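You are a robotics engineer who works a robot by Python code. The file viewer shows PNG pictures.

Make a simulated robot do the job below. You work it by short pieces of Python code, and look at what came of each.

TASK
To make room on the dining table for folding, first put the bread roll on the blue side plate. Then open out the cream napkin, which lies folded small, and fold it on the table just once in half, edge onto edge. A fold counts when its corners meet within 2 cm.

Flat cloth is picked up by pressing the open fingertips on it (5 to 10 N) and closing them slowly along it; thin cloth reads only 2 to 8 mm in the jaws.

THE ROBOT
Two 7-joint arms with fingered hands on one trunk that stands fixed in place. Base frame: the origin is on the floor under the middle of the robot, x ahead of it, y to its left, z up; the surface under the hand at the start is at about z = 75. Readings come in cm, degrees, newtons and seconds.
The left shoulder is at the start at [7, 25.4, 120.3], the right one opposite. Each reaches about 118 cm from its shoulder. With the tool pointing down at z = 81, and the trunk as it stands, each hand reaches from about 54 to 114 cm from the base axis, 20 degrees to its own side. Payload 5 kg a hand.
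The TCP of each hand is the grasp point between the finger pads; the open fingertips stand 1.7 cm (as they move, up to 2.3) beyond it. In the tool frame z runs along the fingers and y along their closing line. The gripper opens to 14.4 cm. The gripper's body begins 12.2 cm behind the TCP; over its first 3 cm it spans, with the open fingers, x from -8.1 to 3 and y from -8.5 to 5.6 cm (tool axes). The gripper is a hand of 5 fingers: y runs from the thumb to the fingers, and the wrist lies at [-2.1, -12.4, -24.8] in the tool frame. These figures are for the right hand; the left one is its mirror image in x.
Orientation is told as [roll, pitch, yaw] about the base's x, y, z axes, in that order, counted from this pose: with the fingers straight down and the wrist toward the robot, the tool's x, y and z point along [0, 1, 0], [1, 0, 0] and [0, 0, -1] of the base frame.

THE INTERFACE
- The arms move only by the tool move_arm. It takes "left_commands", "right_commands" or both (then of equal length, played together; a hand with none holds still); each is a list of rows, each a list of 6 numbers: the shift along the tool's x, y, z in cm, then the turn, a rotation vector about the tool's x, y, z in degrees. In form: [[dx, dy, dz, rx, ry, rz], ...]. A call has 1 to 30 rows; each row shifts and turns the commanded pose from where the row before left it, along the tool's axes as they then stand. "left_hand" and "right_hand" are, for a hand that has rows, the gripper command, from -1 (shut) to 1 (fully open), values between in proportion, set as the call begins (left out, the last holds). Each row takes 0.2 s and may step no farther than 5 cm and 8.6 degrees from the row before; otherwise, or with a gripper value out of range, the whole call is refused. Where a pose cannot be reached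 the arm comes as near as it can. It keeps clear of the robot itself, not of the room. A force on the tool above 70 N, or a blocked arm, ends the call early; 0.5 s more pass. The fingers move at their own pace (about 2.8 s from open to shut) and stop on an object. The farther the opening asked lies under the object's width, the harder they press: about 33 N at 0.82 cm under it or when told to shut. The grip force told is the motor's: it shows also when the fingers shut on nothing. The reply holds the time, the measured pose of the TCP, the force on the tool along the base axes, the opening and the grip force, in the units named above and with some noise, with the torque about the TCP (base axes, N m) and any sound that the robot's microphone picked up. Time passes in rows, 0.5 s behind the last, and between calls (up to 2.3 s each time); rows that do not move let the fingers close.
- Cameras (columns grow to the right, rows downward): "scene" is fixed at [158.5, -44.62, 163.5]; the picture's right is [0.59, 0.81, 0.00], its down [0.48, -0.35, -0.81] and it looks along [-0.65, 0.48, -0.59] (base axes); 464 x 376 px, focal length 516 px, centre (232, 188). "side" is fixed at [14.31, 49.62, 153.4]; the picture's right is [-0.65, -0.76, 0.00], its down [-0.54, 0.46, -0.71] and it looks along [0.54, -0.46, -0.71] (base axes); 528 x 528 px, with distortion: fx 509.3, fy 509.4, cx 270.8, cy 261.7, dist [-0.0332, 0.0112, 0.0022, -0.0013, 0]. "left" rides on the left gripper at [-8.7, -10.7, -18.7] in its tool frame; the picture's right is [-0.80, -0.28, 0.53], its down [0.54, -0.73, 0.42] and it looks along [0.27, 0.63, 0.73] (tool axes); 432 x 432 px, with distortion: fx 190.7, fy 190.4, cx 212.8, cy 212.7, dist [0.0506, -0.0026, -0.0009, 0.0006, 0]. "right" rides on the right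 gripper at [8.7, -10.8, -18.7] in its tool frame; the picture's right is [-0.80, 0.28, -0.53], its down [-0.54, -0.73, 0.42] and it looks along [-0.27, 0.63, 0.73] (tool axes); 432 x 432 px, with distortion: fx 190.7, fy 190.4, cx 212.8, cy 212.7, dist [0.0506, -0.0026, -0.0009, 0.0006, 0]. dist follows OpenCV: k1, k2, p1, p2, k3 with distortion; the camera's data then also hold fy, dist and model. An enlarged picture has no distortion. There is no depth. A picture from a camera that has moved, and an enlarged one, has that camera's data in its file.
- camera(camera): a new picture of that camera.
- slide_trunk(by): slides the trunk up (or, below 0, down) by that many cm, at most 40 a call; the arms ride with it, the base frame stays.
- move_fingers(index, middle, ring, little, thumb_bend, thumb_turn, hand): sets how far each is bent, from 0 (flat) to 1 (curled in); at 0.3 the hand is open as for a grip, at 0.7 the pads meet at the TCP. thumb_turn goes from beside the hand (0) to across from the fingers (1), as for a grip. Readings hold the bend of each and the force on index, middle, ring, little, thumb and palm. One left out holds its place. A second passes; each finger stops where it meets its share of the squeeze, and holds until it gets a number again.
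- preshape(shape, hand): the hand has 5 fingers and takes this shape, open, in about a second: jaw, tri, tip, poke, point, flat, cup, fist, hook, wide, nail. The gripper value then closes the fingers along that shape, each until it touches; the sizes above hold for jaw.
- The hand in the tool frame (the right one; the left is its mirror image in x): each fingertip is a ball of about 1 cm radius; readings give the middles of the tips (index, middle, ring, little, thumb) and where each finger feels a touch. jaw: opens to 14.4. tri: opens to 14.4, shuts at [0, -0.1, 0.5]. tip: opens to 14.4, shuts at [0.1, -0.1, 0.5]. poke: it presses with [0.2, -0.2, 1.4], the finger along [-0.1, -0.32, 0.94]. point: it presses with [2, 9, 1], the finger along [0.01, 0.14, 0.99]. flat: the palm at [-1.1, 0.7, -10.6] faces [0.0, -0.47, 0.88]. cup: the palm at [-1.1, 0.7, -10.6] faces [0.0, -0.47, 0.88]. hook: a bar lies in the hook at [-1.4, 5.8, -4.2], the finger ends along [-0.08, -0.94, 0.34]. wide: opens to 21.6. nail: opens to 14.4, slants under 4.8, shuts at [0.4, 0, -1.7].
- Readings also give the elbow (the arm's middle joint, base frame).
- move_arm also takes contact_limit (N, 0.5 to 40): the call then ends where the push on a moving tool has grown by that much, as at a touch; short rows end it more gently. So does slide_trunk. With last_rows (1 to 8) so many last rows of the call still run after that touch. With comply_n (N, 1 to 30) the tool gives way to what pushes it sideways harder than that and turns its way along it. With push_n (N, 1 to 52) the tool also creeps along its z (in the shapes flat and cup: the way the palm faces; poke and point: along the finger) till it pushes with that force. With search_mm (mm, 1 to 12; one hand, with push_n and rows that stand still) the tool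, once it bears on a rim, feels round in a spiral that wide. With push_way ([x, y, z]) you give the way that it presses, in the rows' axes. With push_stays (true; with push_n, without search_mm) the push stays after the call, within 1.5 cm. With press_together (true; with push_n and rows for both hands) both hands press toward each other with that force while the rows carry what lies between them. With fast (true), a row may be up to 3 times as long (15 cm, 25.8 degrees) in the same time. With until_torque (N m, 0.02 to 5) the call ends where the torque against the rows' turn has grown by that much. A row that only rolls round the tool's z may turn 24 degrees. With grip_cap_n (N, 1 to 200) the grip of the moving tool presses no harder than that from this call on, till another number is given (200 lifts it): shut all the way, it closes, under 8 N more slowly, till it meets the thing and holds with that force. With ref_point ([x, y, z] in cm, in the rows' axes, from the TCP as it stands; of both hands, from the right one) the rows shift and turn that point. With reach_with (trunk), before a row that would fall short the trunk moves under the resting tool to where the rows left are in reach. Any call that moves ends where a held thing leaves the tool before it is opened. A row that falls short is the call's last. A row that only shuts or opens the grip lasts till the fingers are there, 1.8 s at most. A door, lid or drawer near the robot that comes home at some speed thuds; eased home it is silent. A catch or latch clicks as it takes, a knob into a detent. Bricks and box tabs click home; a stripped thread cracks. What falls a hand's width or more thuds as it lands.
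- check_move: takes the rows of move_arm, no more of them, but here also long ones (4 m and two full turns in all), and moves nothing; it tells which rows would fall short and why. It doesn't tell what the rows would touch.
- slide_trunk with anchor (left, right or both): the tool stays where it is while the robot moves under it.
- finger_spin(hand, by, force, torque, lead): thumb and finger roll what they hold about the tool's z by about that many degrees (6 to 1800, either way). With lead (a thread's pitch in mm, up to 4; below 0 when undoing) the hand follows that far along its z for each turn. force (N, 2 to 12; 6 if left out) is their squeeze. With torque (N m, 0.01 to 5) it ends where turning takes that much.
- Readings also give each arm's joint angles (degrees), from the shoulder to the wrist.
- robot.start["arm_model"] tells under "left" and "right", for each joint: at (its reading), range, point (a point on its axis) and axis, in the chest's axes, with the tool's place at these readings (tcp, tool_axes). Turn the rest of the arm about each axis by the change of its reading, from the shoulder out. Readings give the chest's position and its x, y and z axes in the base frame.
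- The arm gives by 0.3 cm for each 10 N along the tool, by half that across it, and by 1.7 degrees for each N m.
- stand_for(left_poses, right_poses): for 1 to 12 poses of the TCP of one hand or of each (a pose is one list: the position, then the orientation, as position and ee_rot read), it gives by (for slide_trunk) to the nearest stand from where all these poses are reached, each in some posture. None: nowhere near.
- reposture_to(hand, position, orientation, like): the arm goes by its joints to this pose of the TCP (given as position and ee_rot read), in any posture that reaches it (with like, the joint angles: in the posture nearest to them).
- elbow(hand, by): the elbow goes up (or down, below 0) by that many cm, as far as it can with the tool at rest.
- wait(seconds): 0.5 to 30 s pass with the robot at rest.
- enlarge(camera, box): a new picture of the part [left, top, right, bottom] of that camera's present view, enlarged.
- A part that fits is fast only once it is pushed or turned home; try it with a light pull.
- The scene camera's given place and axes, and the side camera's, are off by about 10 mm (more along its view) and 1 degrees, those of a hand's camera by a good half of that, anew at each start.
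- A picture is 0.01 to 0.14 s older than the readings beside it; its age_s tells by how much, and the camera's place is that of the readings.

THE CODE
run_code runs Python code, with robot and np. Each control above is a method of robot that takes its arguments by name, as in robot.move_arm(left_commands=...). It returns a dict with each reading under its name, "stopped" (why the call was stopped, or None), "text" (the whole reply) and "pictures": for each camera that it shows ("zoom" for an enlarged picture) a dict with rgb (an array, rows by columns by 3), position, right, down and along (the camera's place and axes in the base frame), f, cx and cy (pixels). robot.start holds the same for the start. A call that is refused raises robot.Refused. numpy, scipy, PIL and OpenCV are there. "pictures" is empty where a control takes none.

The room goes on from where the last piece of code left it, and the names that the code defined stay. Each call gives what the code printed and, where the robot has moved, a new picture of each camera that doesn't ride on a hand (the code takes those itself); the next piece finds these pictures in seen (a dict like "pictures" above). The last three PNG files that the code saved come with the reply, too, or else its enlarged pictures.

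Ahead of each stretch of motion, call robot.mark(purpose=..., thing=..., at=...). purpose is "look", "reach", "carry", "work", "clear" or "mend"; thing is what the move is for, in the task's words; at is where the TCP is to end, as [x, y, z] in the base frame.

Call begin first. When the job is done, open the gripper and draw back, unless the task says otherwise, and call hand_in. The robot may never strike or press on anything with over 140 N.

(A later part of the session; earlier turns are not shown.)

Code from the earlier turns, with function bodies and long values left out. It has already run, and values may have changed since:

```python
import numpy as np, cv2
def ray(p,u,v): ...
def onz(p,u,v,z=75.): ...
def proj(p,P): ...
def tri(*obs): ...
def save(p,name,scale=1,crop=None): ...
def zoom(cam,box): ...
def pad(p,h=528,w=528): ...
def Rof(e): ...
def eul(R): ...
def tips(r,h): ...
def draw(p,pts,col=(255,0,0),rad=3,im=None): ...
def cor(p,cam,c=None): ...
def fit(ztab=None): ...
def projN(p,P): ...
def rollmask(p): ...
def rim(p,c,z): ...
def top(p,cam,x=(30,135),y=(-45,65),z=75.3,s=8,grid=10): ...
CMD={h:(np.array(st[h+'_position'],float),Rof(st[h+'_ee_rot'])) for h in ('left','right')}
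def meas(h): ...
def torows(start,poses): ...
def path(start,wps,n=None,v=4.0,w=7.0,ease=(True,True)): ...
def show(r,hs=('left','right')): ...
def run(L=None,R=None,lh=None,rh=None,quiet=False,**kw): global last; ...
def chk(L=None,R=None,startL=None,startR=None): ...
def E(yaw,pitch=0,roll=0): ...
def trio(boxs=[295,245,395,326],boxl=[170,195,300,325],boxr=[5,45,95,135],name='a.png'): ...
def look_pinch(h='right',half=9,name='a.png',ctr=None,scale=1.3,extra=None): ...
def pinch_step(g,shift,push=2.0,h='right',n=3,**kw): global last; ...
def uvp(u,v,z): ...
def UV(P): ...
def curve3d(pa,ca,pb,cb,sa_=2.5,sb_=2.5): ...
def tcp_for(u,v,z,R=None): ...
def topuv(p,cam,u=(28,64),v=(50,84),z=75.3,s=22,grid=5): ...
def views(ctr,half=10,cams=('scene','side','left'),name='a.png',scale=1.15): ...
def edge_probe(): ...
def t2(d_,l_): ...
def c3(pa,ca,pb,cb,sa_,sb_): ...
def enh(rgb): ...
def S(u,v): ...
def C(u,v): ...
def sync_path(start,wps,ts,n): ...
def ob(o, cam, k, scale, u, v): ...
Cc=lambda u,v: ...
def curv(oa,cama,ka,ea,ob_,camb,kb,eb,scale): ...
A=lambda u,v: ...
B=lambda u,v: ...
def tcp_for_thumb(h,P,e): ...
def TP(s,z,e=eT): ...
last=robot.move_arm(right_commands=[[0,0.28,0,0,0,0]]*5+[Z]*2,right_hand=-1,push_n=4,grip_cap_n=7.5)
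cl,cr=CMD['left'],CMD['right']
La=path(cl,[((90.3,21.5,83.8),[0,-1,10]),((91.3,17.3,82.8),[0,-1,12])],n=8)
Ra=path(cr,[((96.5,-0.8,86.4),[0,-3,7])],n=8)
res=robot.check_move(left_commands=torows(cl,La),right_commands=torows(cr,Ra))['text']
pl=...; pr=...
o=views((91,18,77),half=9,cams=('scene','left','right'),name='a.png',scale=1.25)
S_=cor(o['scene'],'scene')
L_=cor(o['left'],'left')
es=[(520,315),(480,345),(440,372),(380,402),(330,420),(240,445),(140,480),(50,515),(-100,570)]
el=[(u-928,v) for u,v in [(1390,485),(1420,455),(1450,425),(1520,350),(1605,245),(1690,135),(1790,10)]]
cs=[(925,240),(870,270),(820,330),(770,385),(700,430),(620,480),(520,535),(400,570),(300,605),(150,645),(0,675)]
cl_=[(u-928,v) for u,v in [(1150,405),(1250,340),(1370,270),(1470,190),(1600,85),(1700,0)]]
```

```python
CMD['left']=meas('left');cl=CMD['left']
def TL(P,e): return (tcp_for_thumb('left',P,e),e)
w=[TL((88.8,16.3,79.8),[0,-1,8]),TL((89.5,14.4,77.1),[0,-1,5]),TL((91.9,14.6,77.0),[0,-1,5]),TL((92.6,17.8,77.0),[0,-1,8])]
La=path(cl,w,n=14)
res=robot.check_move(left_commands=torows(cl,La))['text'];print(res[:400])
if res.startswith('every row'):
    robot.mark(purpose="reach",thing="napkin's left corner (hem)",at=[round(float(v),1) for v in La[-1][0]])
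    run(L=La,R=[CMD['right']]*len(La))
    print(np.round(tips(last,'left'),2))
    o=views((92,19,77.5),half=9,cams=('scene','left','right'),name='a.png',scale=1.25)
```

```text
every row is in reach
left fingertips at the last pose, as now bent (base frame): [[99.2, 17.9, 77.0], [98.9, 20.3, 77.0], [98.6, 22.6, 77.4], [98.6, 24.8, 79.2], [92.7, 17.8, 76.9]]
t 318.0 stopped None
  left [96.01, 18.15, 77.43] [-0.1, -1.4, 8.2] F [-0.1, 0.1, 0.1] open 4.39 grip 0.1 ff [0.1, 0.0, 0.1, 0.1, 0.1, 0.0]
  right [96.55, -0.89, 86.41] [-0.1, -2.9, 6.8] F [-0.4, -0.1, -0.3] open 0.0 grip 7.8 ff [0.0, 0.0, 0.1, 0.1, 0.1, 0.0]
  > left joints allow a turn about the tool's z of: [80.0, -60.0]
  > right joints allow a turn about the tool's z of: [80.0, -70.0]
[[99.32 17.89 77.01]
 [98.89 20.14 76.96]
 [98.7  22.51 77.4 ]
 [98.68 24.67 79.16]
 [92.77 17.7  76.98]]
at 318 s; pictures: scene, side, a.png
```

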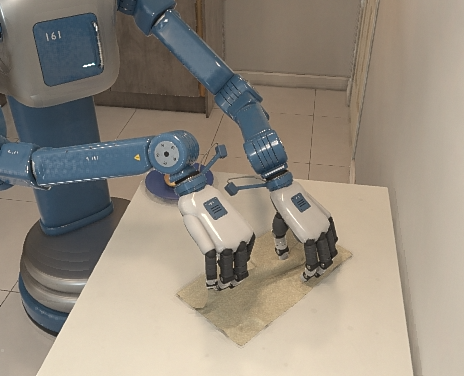

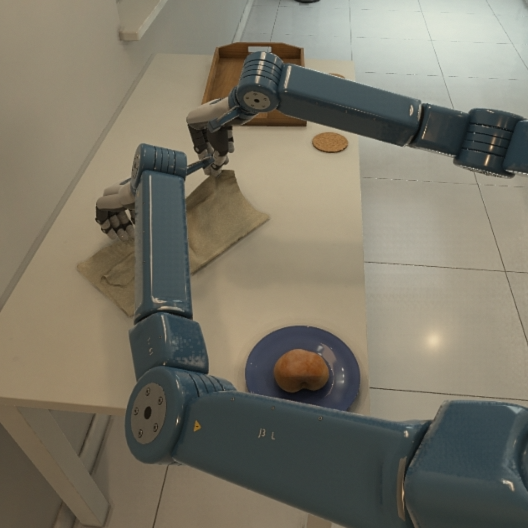

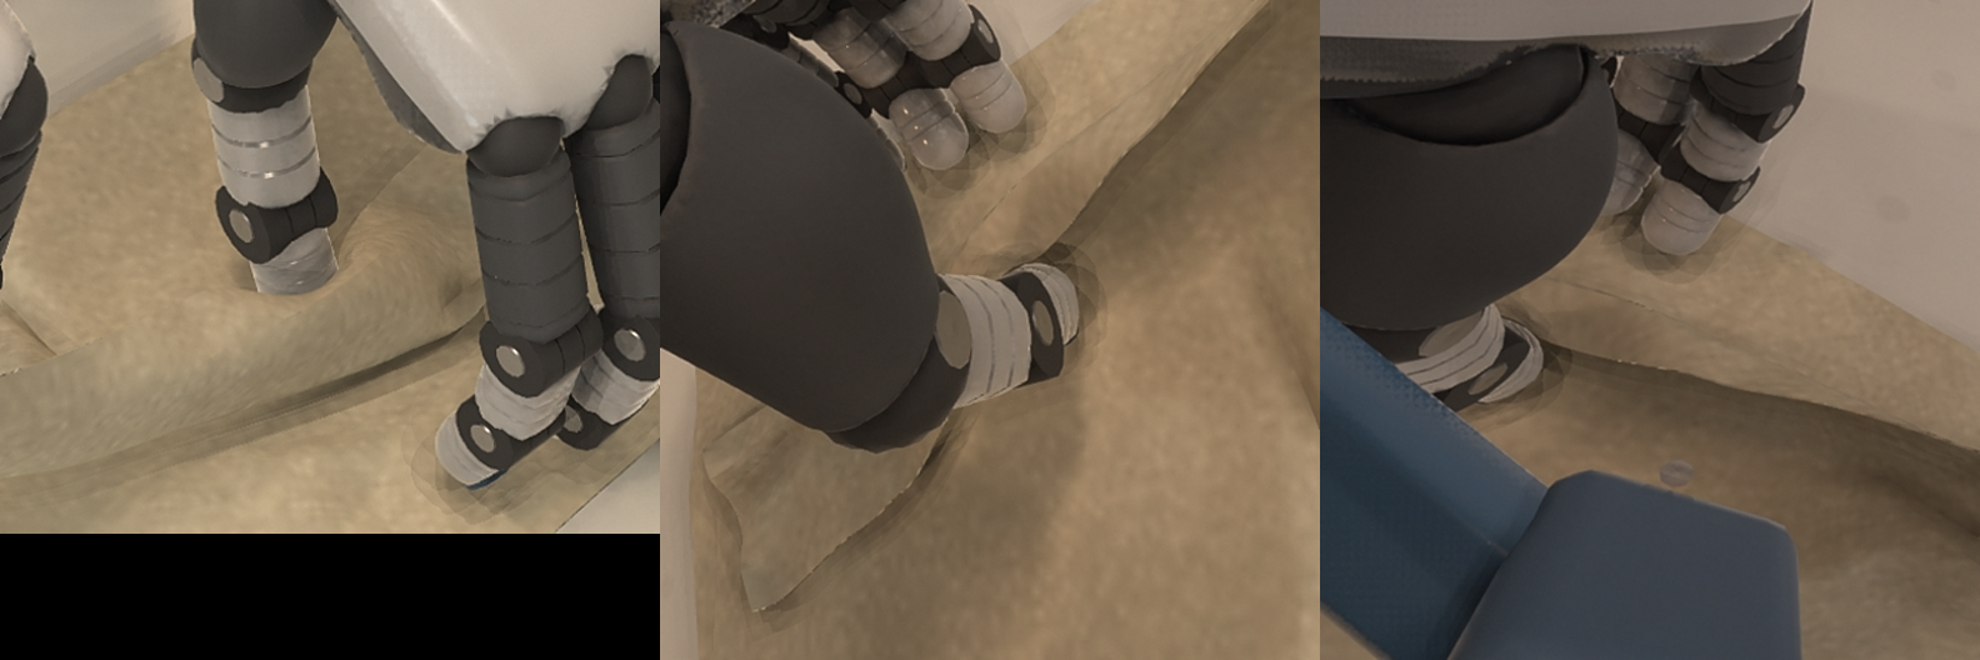

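```python
o=look_pinch(h='left',half=5,ctr=(93,18.3,77.3),name='d.png',extra=['scene','left','right'],scale=0.5)
for k,n in zip(['scene','left','right'],['a.png','b.png','c.png']): save(enh(o[k]['rgb']),n,2)
T=tips(last,'left')
for k in ['scene','left','right']: print(k,projN(cor(o[k],k),T[4])*2)
```

```text
scene [[413.67 399.06]]
left [[492.63 446.63]]
right [[431.19 486.31]]
at 321 s; pictures: a.png, b.png, c.png
```

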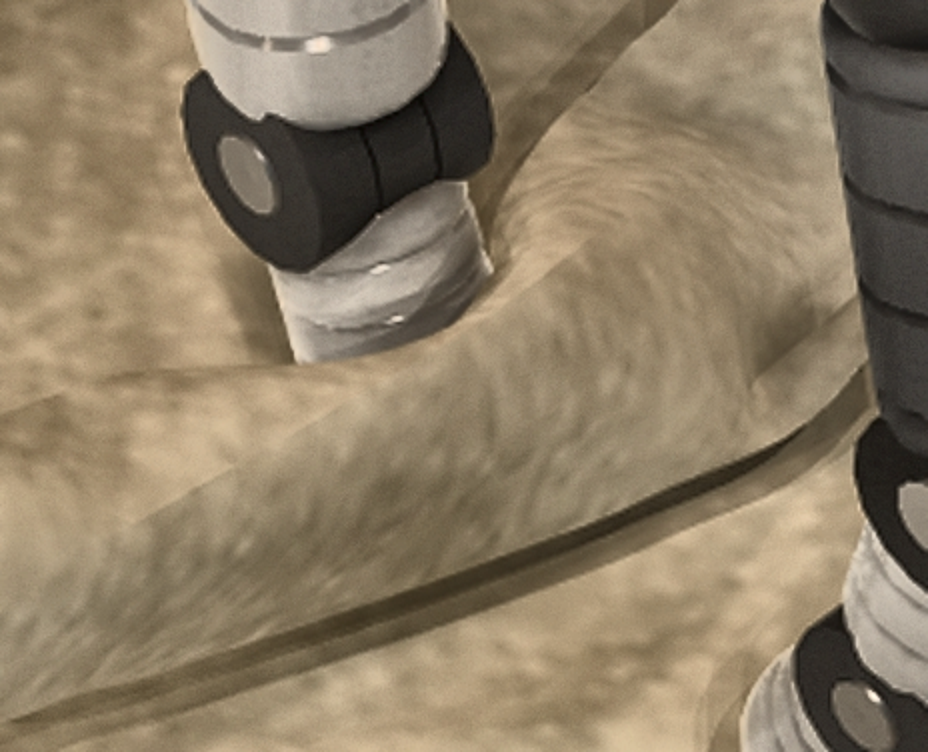

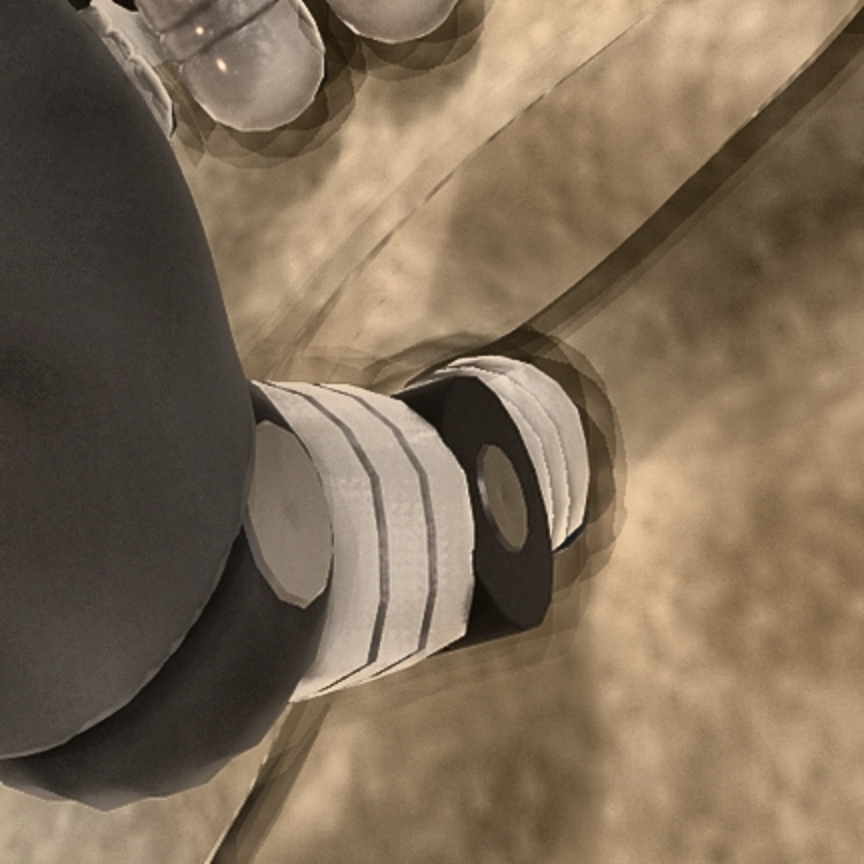

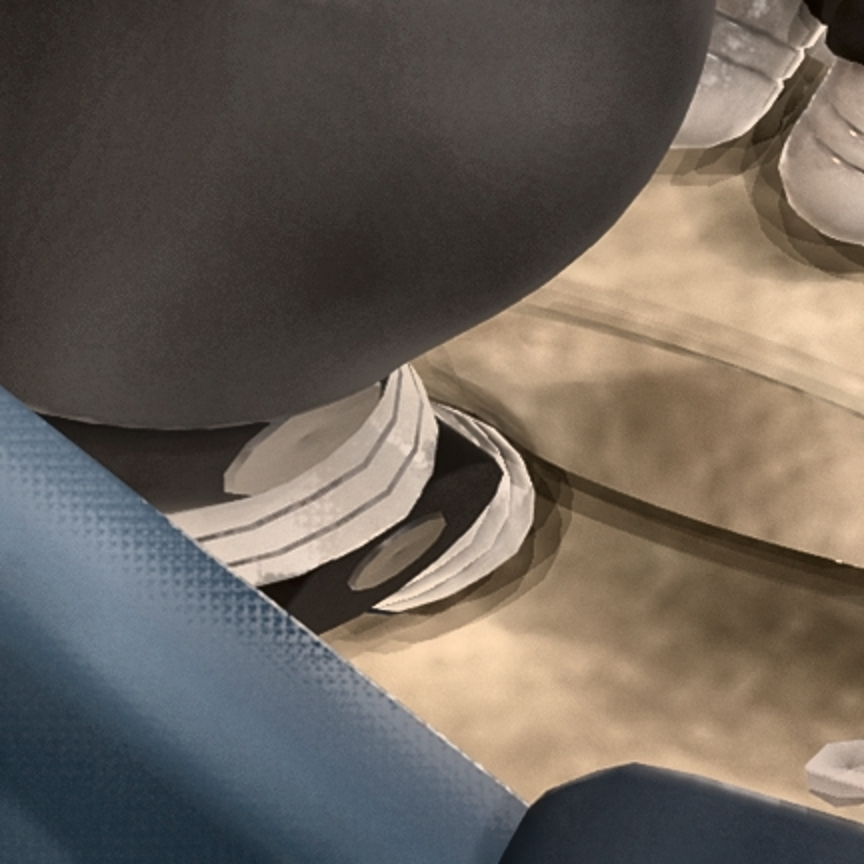

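```python
CMD['left']=meas('left');cl=CMD['left']
w=[TL((89.8,16.6,77.4),[0,-10,7]),TL((88.6,13.4,77.4),[0,-32,7])]
La=path(cl,w,n=9)
res=robot.check_move(left_commands=torows(cl,La))['text'];print(res[:400])
if res.startswith('every row'):
    robot.mark(purpose="mend",thing="napkin's left corner (hem)",at=[round(float(v),1) for v in La[-1][0]])
    run(L=La)
    print(np.round(tips(last,'left'),2),last['left_elbow'])
    o=look_pinch(h='left',half=7,ctr=(91.5,14.5,78),name='d.png',extra=['scene','left','right'],scale=0.5)
    for k,n in zip(['scene','left','right'],['a.png','b.png','c.png']): save(enh(o[k]['rgb']),n,2)
```

```text
every row is in reach
left fingertips at the last pose, as now bent (base frame): [[94.1, 13.4, 80.7], [93.8, 15.7, 80.7], [93.4, 18.0, 81.1], [92.4, 20.1, 82.8], [88.5, 13.5, 77.3]]
t 325.1 stopped None
  left [91.06, 13.74, 79.37] [0.1, -31.9, 7.0] F [0.5, -0.6, -0.1] open 4.39 grip 0.1 ff [0.0, 0.1, 0.0, 0.0, 0.0, 0.1]
  > left joints allow a turn about the tool's z of: [190.0, -110.0]
[[94.13 13.38 80.65]
 [93.78 15.65 80.56]
 [93.39 17.99 81.02]
 [92.49 20.03 82.69]
 [88.49 13.44 77.32]] [35.44, 42.13, 86.71]
at 325 s; pictures: scene, side, a.png, b.png, c.png
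```

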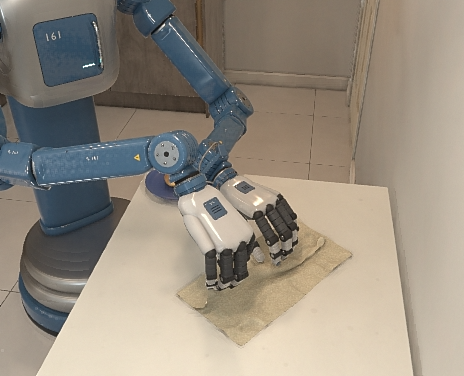

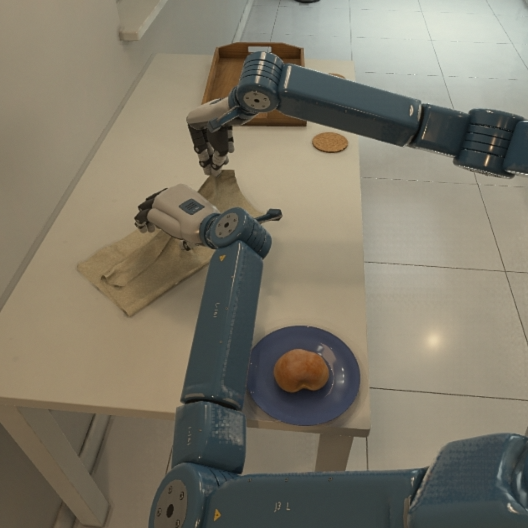

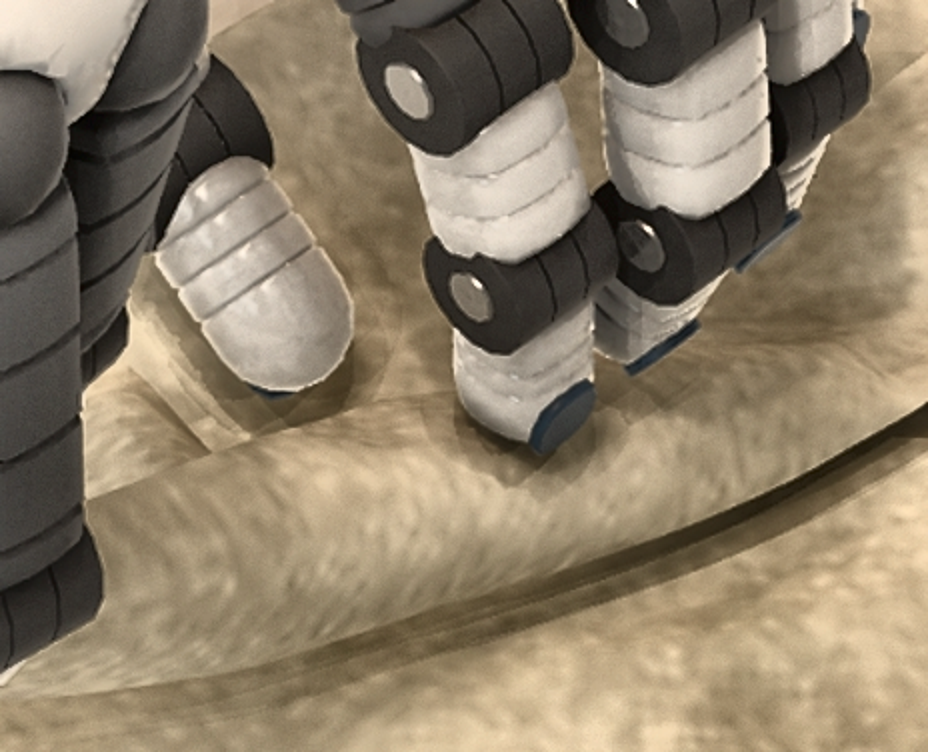

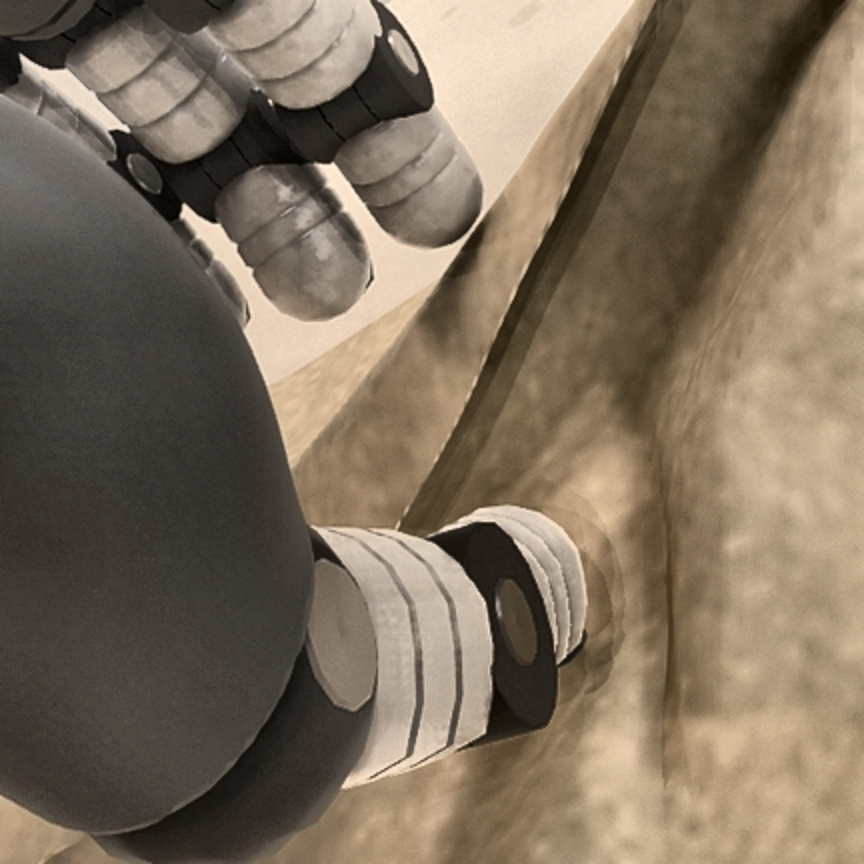

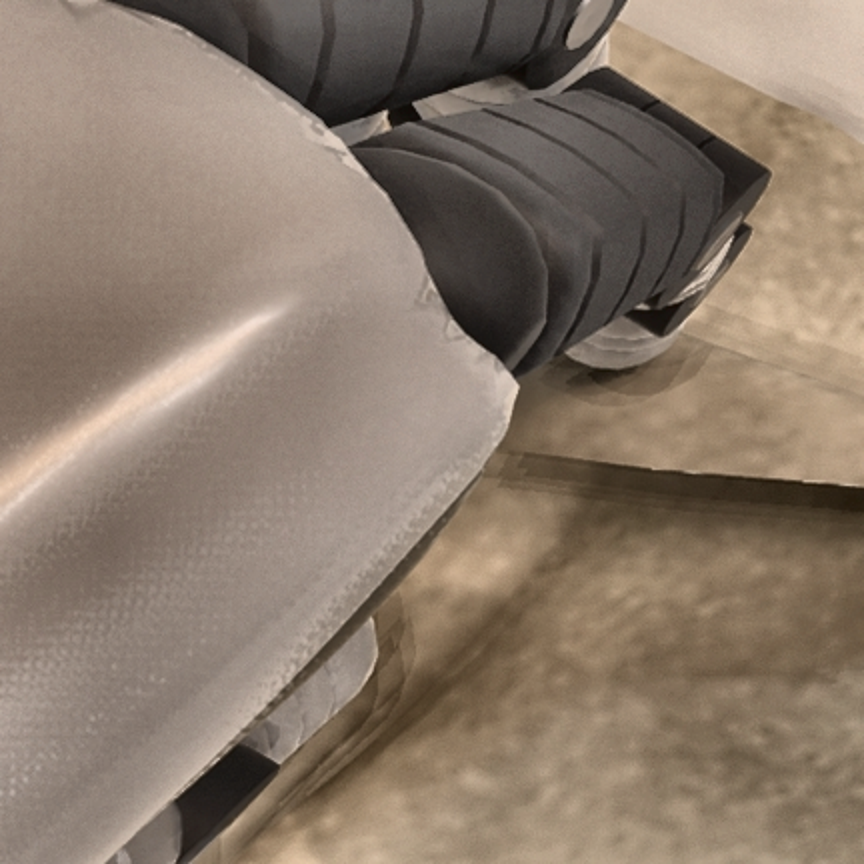

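```python
import inspect
print(meas('left'), meas('right'), CMD)
```

```text
(array([91.06, 13.74, 79.37]), array([[-0.12,  0.84,  0.52],
       [ 0.99,  0.1 ,  0.07],
       [ 0.  ,  0.53, -0.85]])) (array([96.56, -0.9 , 86.41]), array([[-0.12,  0.99,  0.05],
       [ 0.99,  0.12,  0.  ],
       [-0.  ,  0.05, -1.  ]])) {'left': (array([91.17, 13.7 , 79.45]), array([[-0.12,  0.84,  0.53],
       [ 0.99,  0.1 ,  0.06],
       [ 0.  ,  0.53, -0.85]])), 'right': (array([96.5, -0.8, 86.4]), array([[-0.12,  0.99,  0.05],
       [ 0.99,  0.12,  0.01],
       [ 0.  ,  0.05, -1.  ]]))}
at 325 s; pictures: none, as the robot has not moved
```

```python
o=views((92,15,78),half=11,cams=('scene','left','right'),name='a.png',scale=1.25)
o2=views((92,15,78),half=25,cams=('scene','side','left'),name='b.png',scale=1.25)
print(o.keys(),o2.keys())
print(np.round(tips(last,'left'),1))
```

```text
dict_keys(['scene', 'left', 'right']) dict_keys(['scene', 'side', 'left'])
[[94.1 13.4 80.7]
 [93.8 15.6 80.6]
 [93.4 18.  81. ]
 [92.5 20.  82.7]
 [88.5 13.4 77.3]]
at 329 s; pictures: a.png, b.png
```

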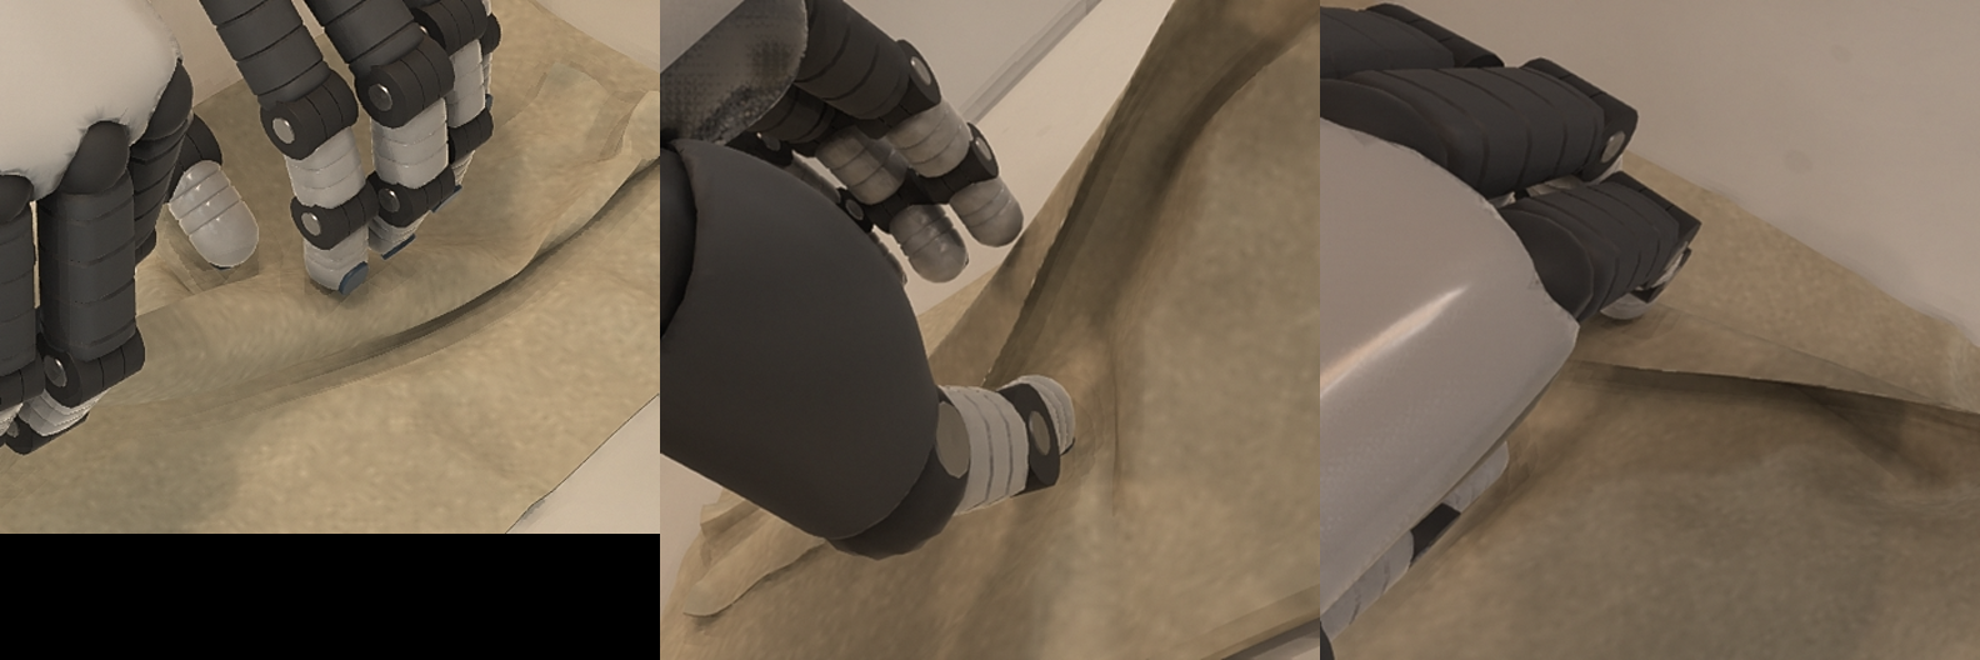

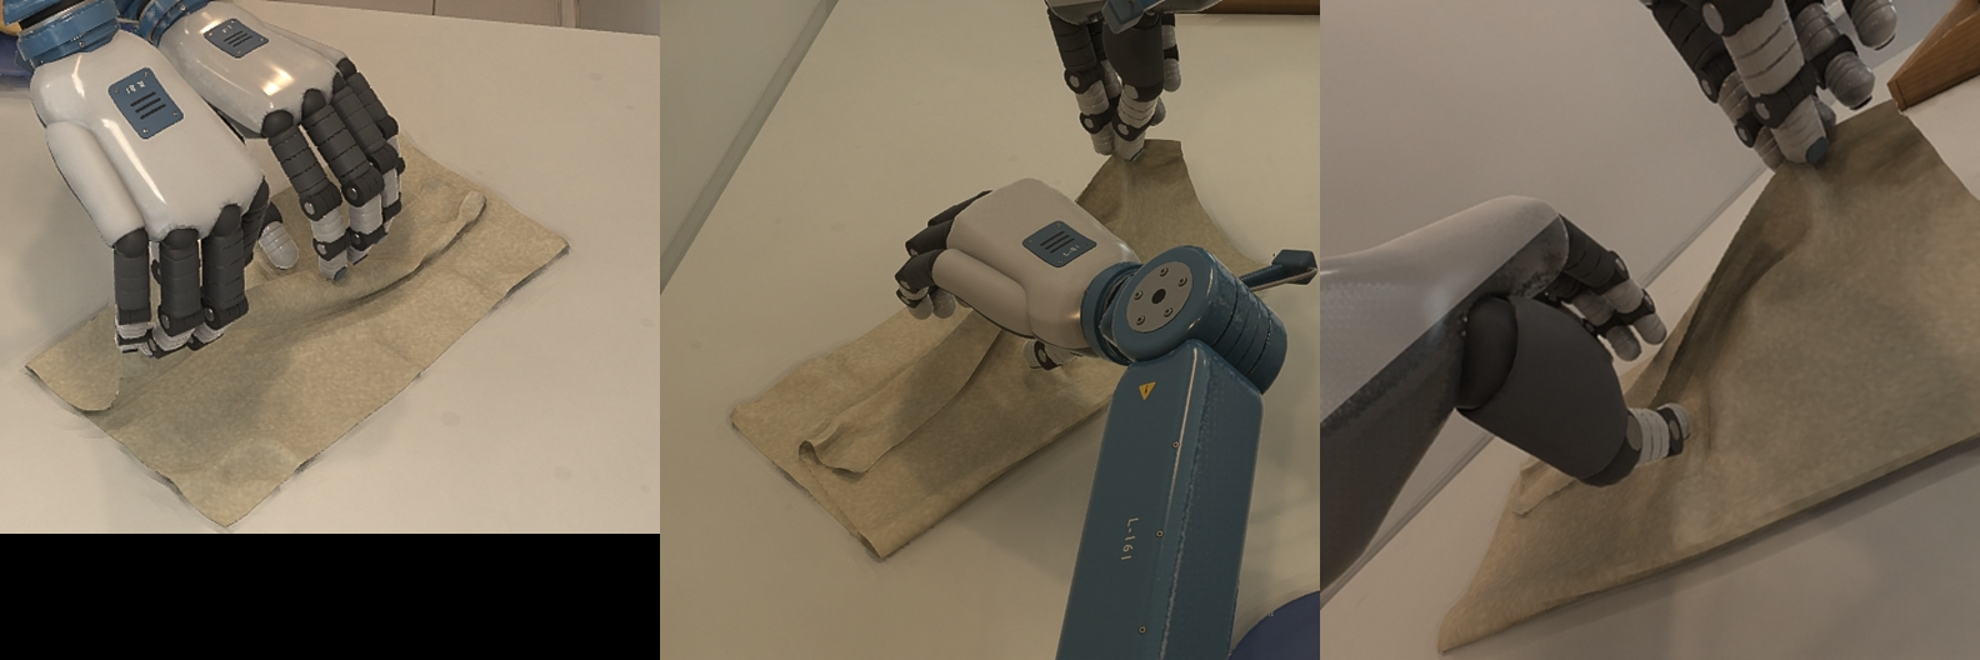

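```python
eL=[(985,385),(1005,345),(1030,298),(1058,240),(1085,180),(1115,122)]
eR=[(1575,362),(1640,367),(1700,372),(1800,385),(1900,400),(1978,415)]
eS=[(140,318),(200,293),(250,277),(295,268)]
print(curv(o,'left',1,eL,o,'right',2,eR,1.25))
print(curv(o,'right',2,eR,o,'left',1,eL,1.25))
print(curv(o,'scene',0,eS,o,'left',1,eL,1.25))
z=zoom('side',[150,200,290,340]) if False else None
o3=views((91,19,77),half=9,cams=('side','left','right'),name='a.png',scale=1.25)
```

```text
[[91.54 14.43 77.22  1.4 ]
 [91.81 13.82 77.75  0.74]
 [91.94 12.96 78.6   0.02]
 [92.6  11.24 79.61  0.02]
 [93.22  9.52 80.68  0.02]
 [93.75  7.85 81.63  0.02]]
[[91.94 13.   78.56  0.01]
 [92.6  11.29 79.56  0.01]
 [93.18  9.68 80.58  0.01]
 [94.13  7.44 81.57  0.57]
 [94.59  5.95 82.2   2.23]
 [94.08  4.75 83.5   3.55]]
[[92.82  7.04 81.56  0.78]
 [93.19  8.49 81.36  0.01]
 [92.16 11.4  79.6   0.  ]
 [91.48 13.91 78.09  0.01]]
at 331 s; pictures: a.png
```

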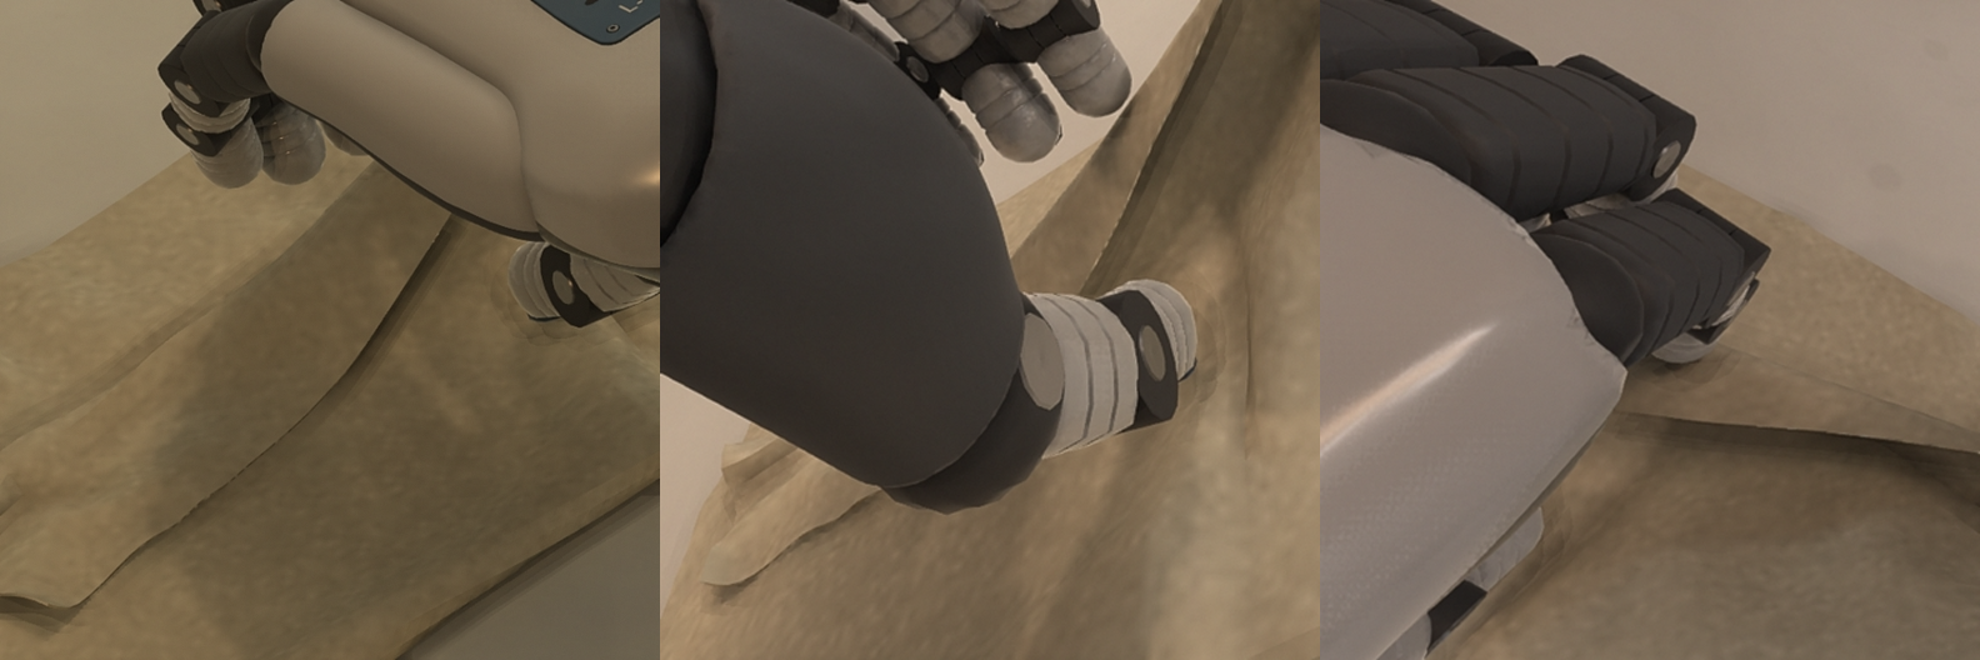

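```python
wps=[TL((90.2,12.2,77.3),[0,-36,7]),TL((92.0,11.9,77.3),[0,-38,7]),TL((93.4,12.3,77.35),[0,-38,7])]
print([np.round(w[0],1) for w in wps])
P=path(CMD['left'],wps,n=8)
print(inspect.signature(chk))
robot.mark(purpose='mend',thing='folded-back edge of the cream napkin',at=[float(x) for x in wps[-1][0]])
r=run(L=P,contact_limit=6)
print(np.round(tips(last,'left'),1))
o=views((93,13,78.5),half=9,cams=('scene','side','left','right'),name='a.png',scale=1.4)
```

```text
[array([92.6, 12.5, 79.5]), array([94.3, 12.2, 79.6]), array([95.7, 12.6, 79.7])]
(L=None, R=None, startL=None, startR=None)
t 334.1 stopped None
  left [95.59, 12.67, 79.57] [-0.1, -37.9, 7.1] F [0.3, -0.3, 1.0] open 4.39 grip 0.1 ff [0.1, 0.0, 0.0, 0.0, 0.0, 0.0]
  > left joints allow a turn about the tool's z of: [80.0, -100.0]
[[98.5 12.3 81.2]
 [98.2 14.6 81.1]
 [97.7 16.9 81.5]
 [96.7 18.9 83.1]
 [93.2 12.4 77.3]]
at 334 s; pictures: scene, side, a.png
```

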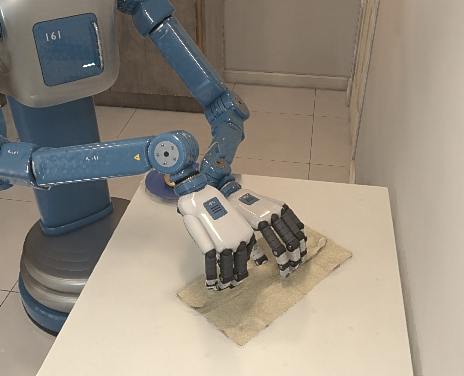

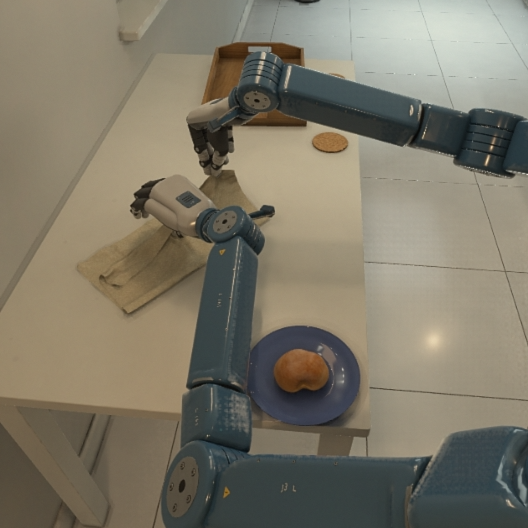

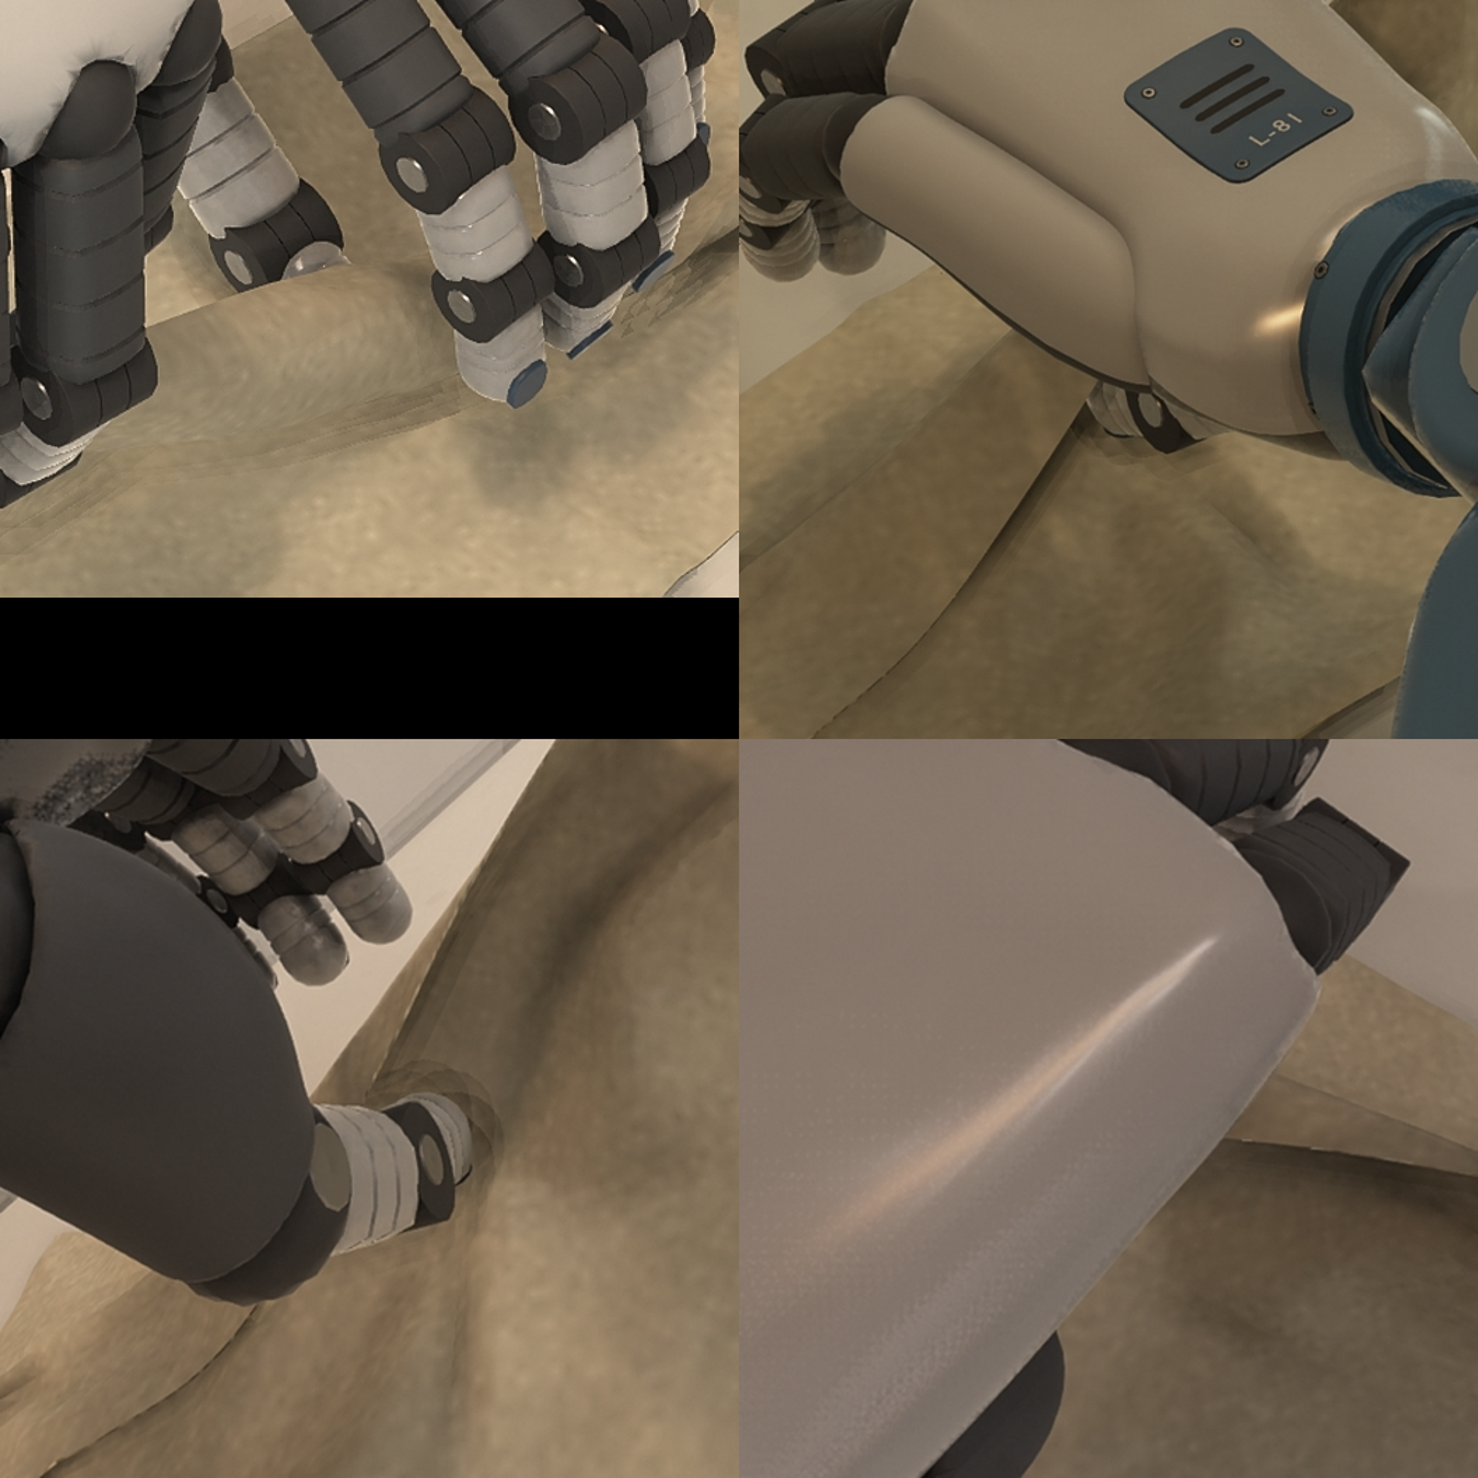

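```python
def ob4(o,cam,k,scale,u,v):
    W=o[cam]['rgb'].shape[1];f=W/528/scale
    return (cor(o[cam],cam),(u-(k%2)*528*scale)*f,(v-(k//2)*528*scale)*f)
def curv4(o,ca,ka,ea,cb,kb,eb,scale):
    S=528*scale
    return curv(o,ca,0,[(u-(ka%2)*S,v-(ka//2)*S) for u,v in ea],o,cb,0,[(u-(kb%2)*S,v-(kb//2)*S) for u,v in eb],scale)
eSc=[(145,330),(250,290),(320,270),(350,262),(420,258)]
eSi=[(1092,395),(1050,460),(1000,535),(950,605),(880,680),(830,725)]
eLe=[(500,850),(460,905),(420,990),(385,1065),(365,1100)]
print(curv4(o,'scene',0,eSc,'left',2,eLe,1.4))
print(curv4(o,'scene',0,eSc,'side',1,eSi,1.4))
for u,v in eSi: print(np.round(onz(*ob4(o,'side',1,1.4,u,v),z=78.3),1),np.round(onz(*ob4(o,'side',1,1.4,u,v),z=76.3),1))
o3=views((92.7,13,78),half=4.5,cams=('scene','side','left'),name='a.png',scale=1.25)
```

```text
[[93.44  6.19 82.25  0.59]
 [93.51  8.77 81.49  0.  ]
 [92.48 11.77 79.64  0.  ]
 [92.53 12.58 79.32  0.14]
 [93.49 13.69 79.02  0.62]]
[[91.33 11.03 77.71  2.96]
 [91.59 12.38 78.24  1.61]
 [91.88 13.21 78.5   0.72]
 [92.02 13.56 78.62  0.34]
 [91.94 15.47 77.55  0.  ]]
[92.6 13.7 78.3] [94.7 12.7 76.3]
[91.2 15.7 78.3] [93.3 14.8 76.3]
[89.8 18.  78.3] [91.8 17.1 76.3]
[88.5 20.1 78.3] [90.5 19.3 76.3]
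[87.4 22.6 78.3] [89.3 21.9 76.3]
[86.9 24.2 78.3] [88.8 23.5 76.3]
at 337 s; pictures: a.png
```

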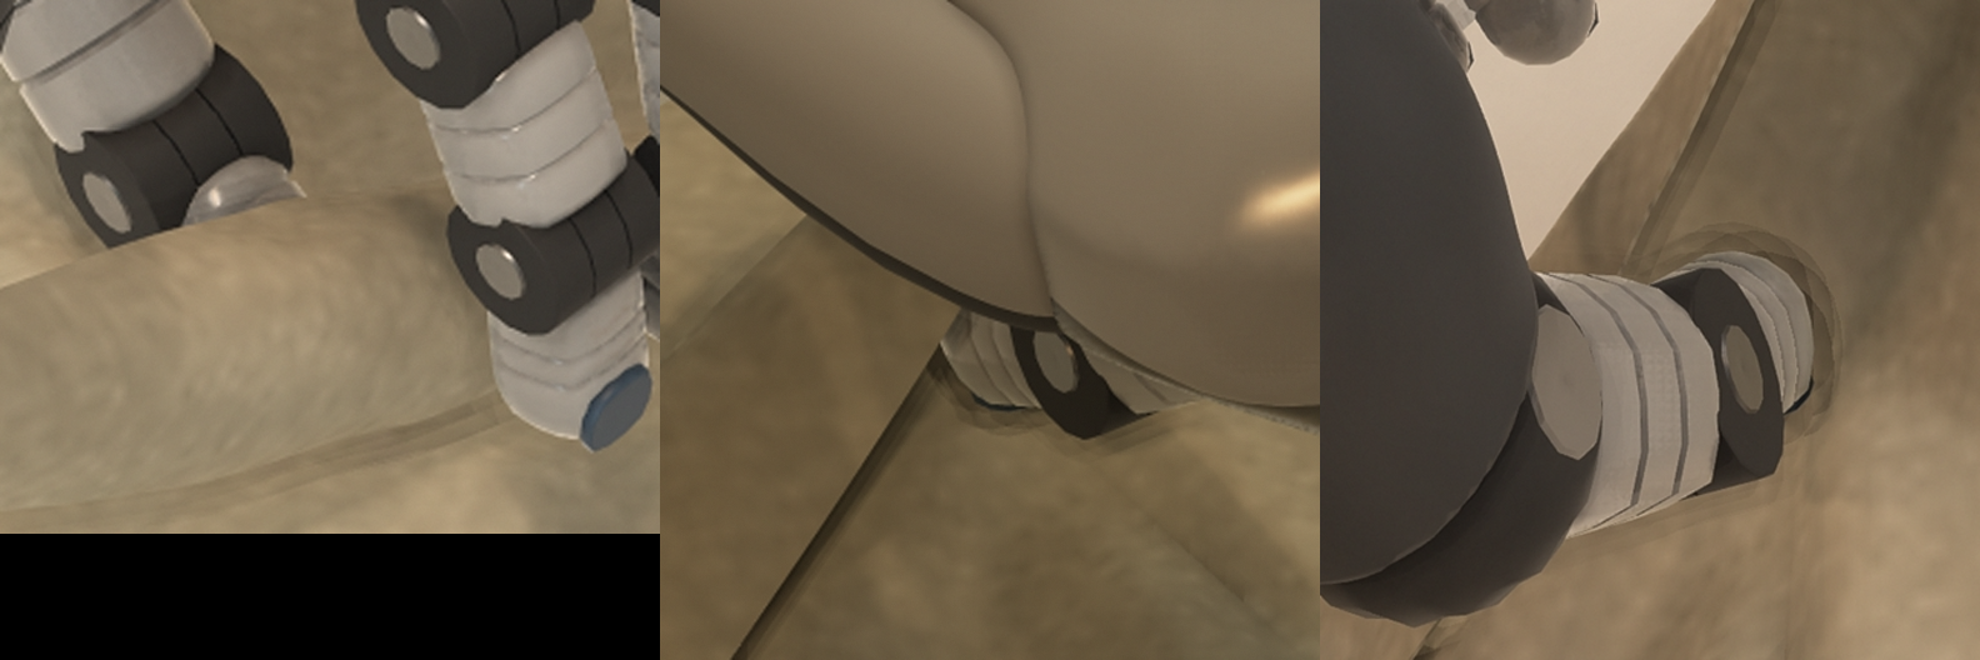

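```python
wps=[TL((93.9,13.2,77.7),[0,-38,7]),TL((93.5,15.5,77.8),[0,-38,8]),TL((92.9,18.5,77.6),[0,-38,10])]
P=path(CMD['left'],wps,n=8)
robot.mark(purpose='mend',thing='folded-back edge of the cream napkin',at=[float(x) for x in wps[-1][0]])
r=run(L=P,contact_limit=6)
print(np.round(tips(last,'left'),1))
o=views((92.5,19,78),half=8,cams=('scene','side','left','right'),name='a.png',scale=1.4)
```

```text
t 339.9 stopped None
  left [95.11, 18.82, 79.72] [-0.1, -37.9, 9.9] F [0.9, 0.5, 0.3] open 4.39 grip 0.1 ff [0.0, 0.1, 0.0, 0.0, 0.1, 0.1]
  > left joints allow a turn about the tool's z of: [80.0, -110.0]
[[98.  18.6 81.3]
 [97.6 20.8 81.2]
 [97.  23.1 81.7]
 [95.9 25.1 83.2]
 [92.8 18.4 77.4]]
at 340 s; pictures: scene, side, a.png
```

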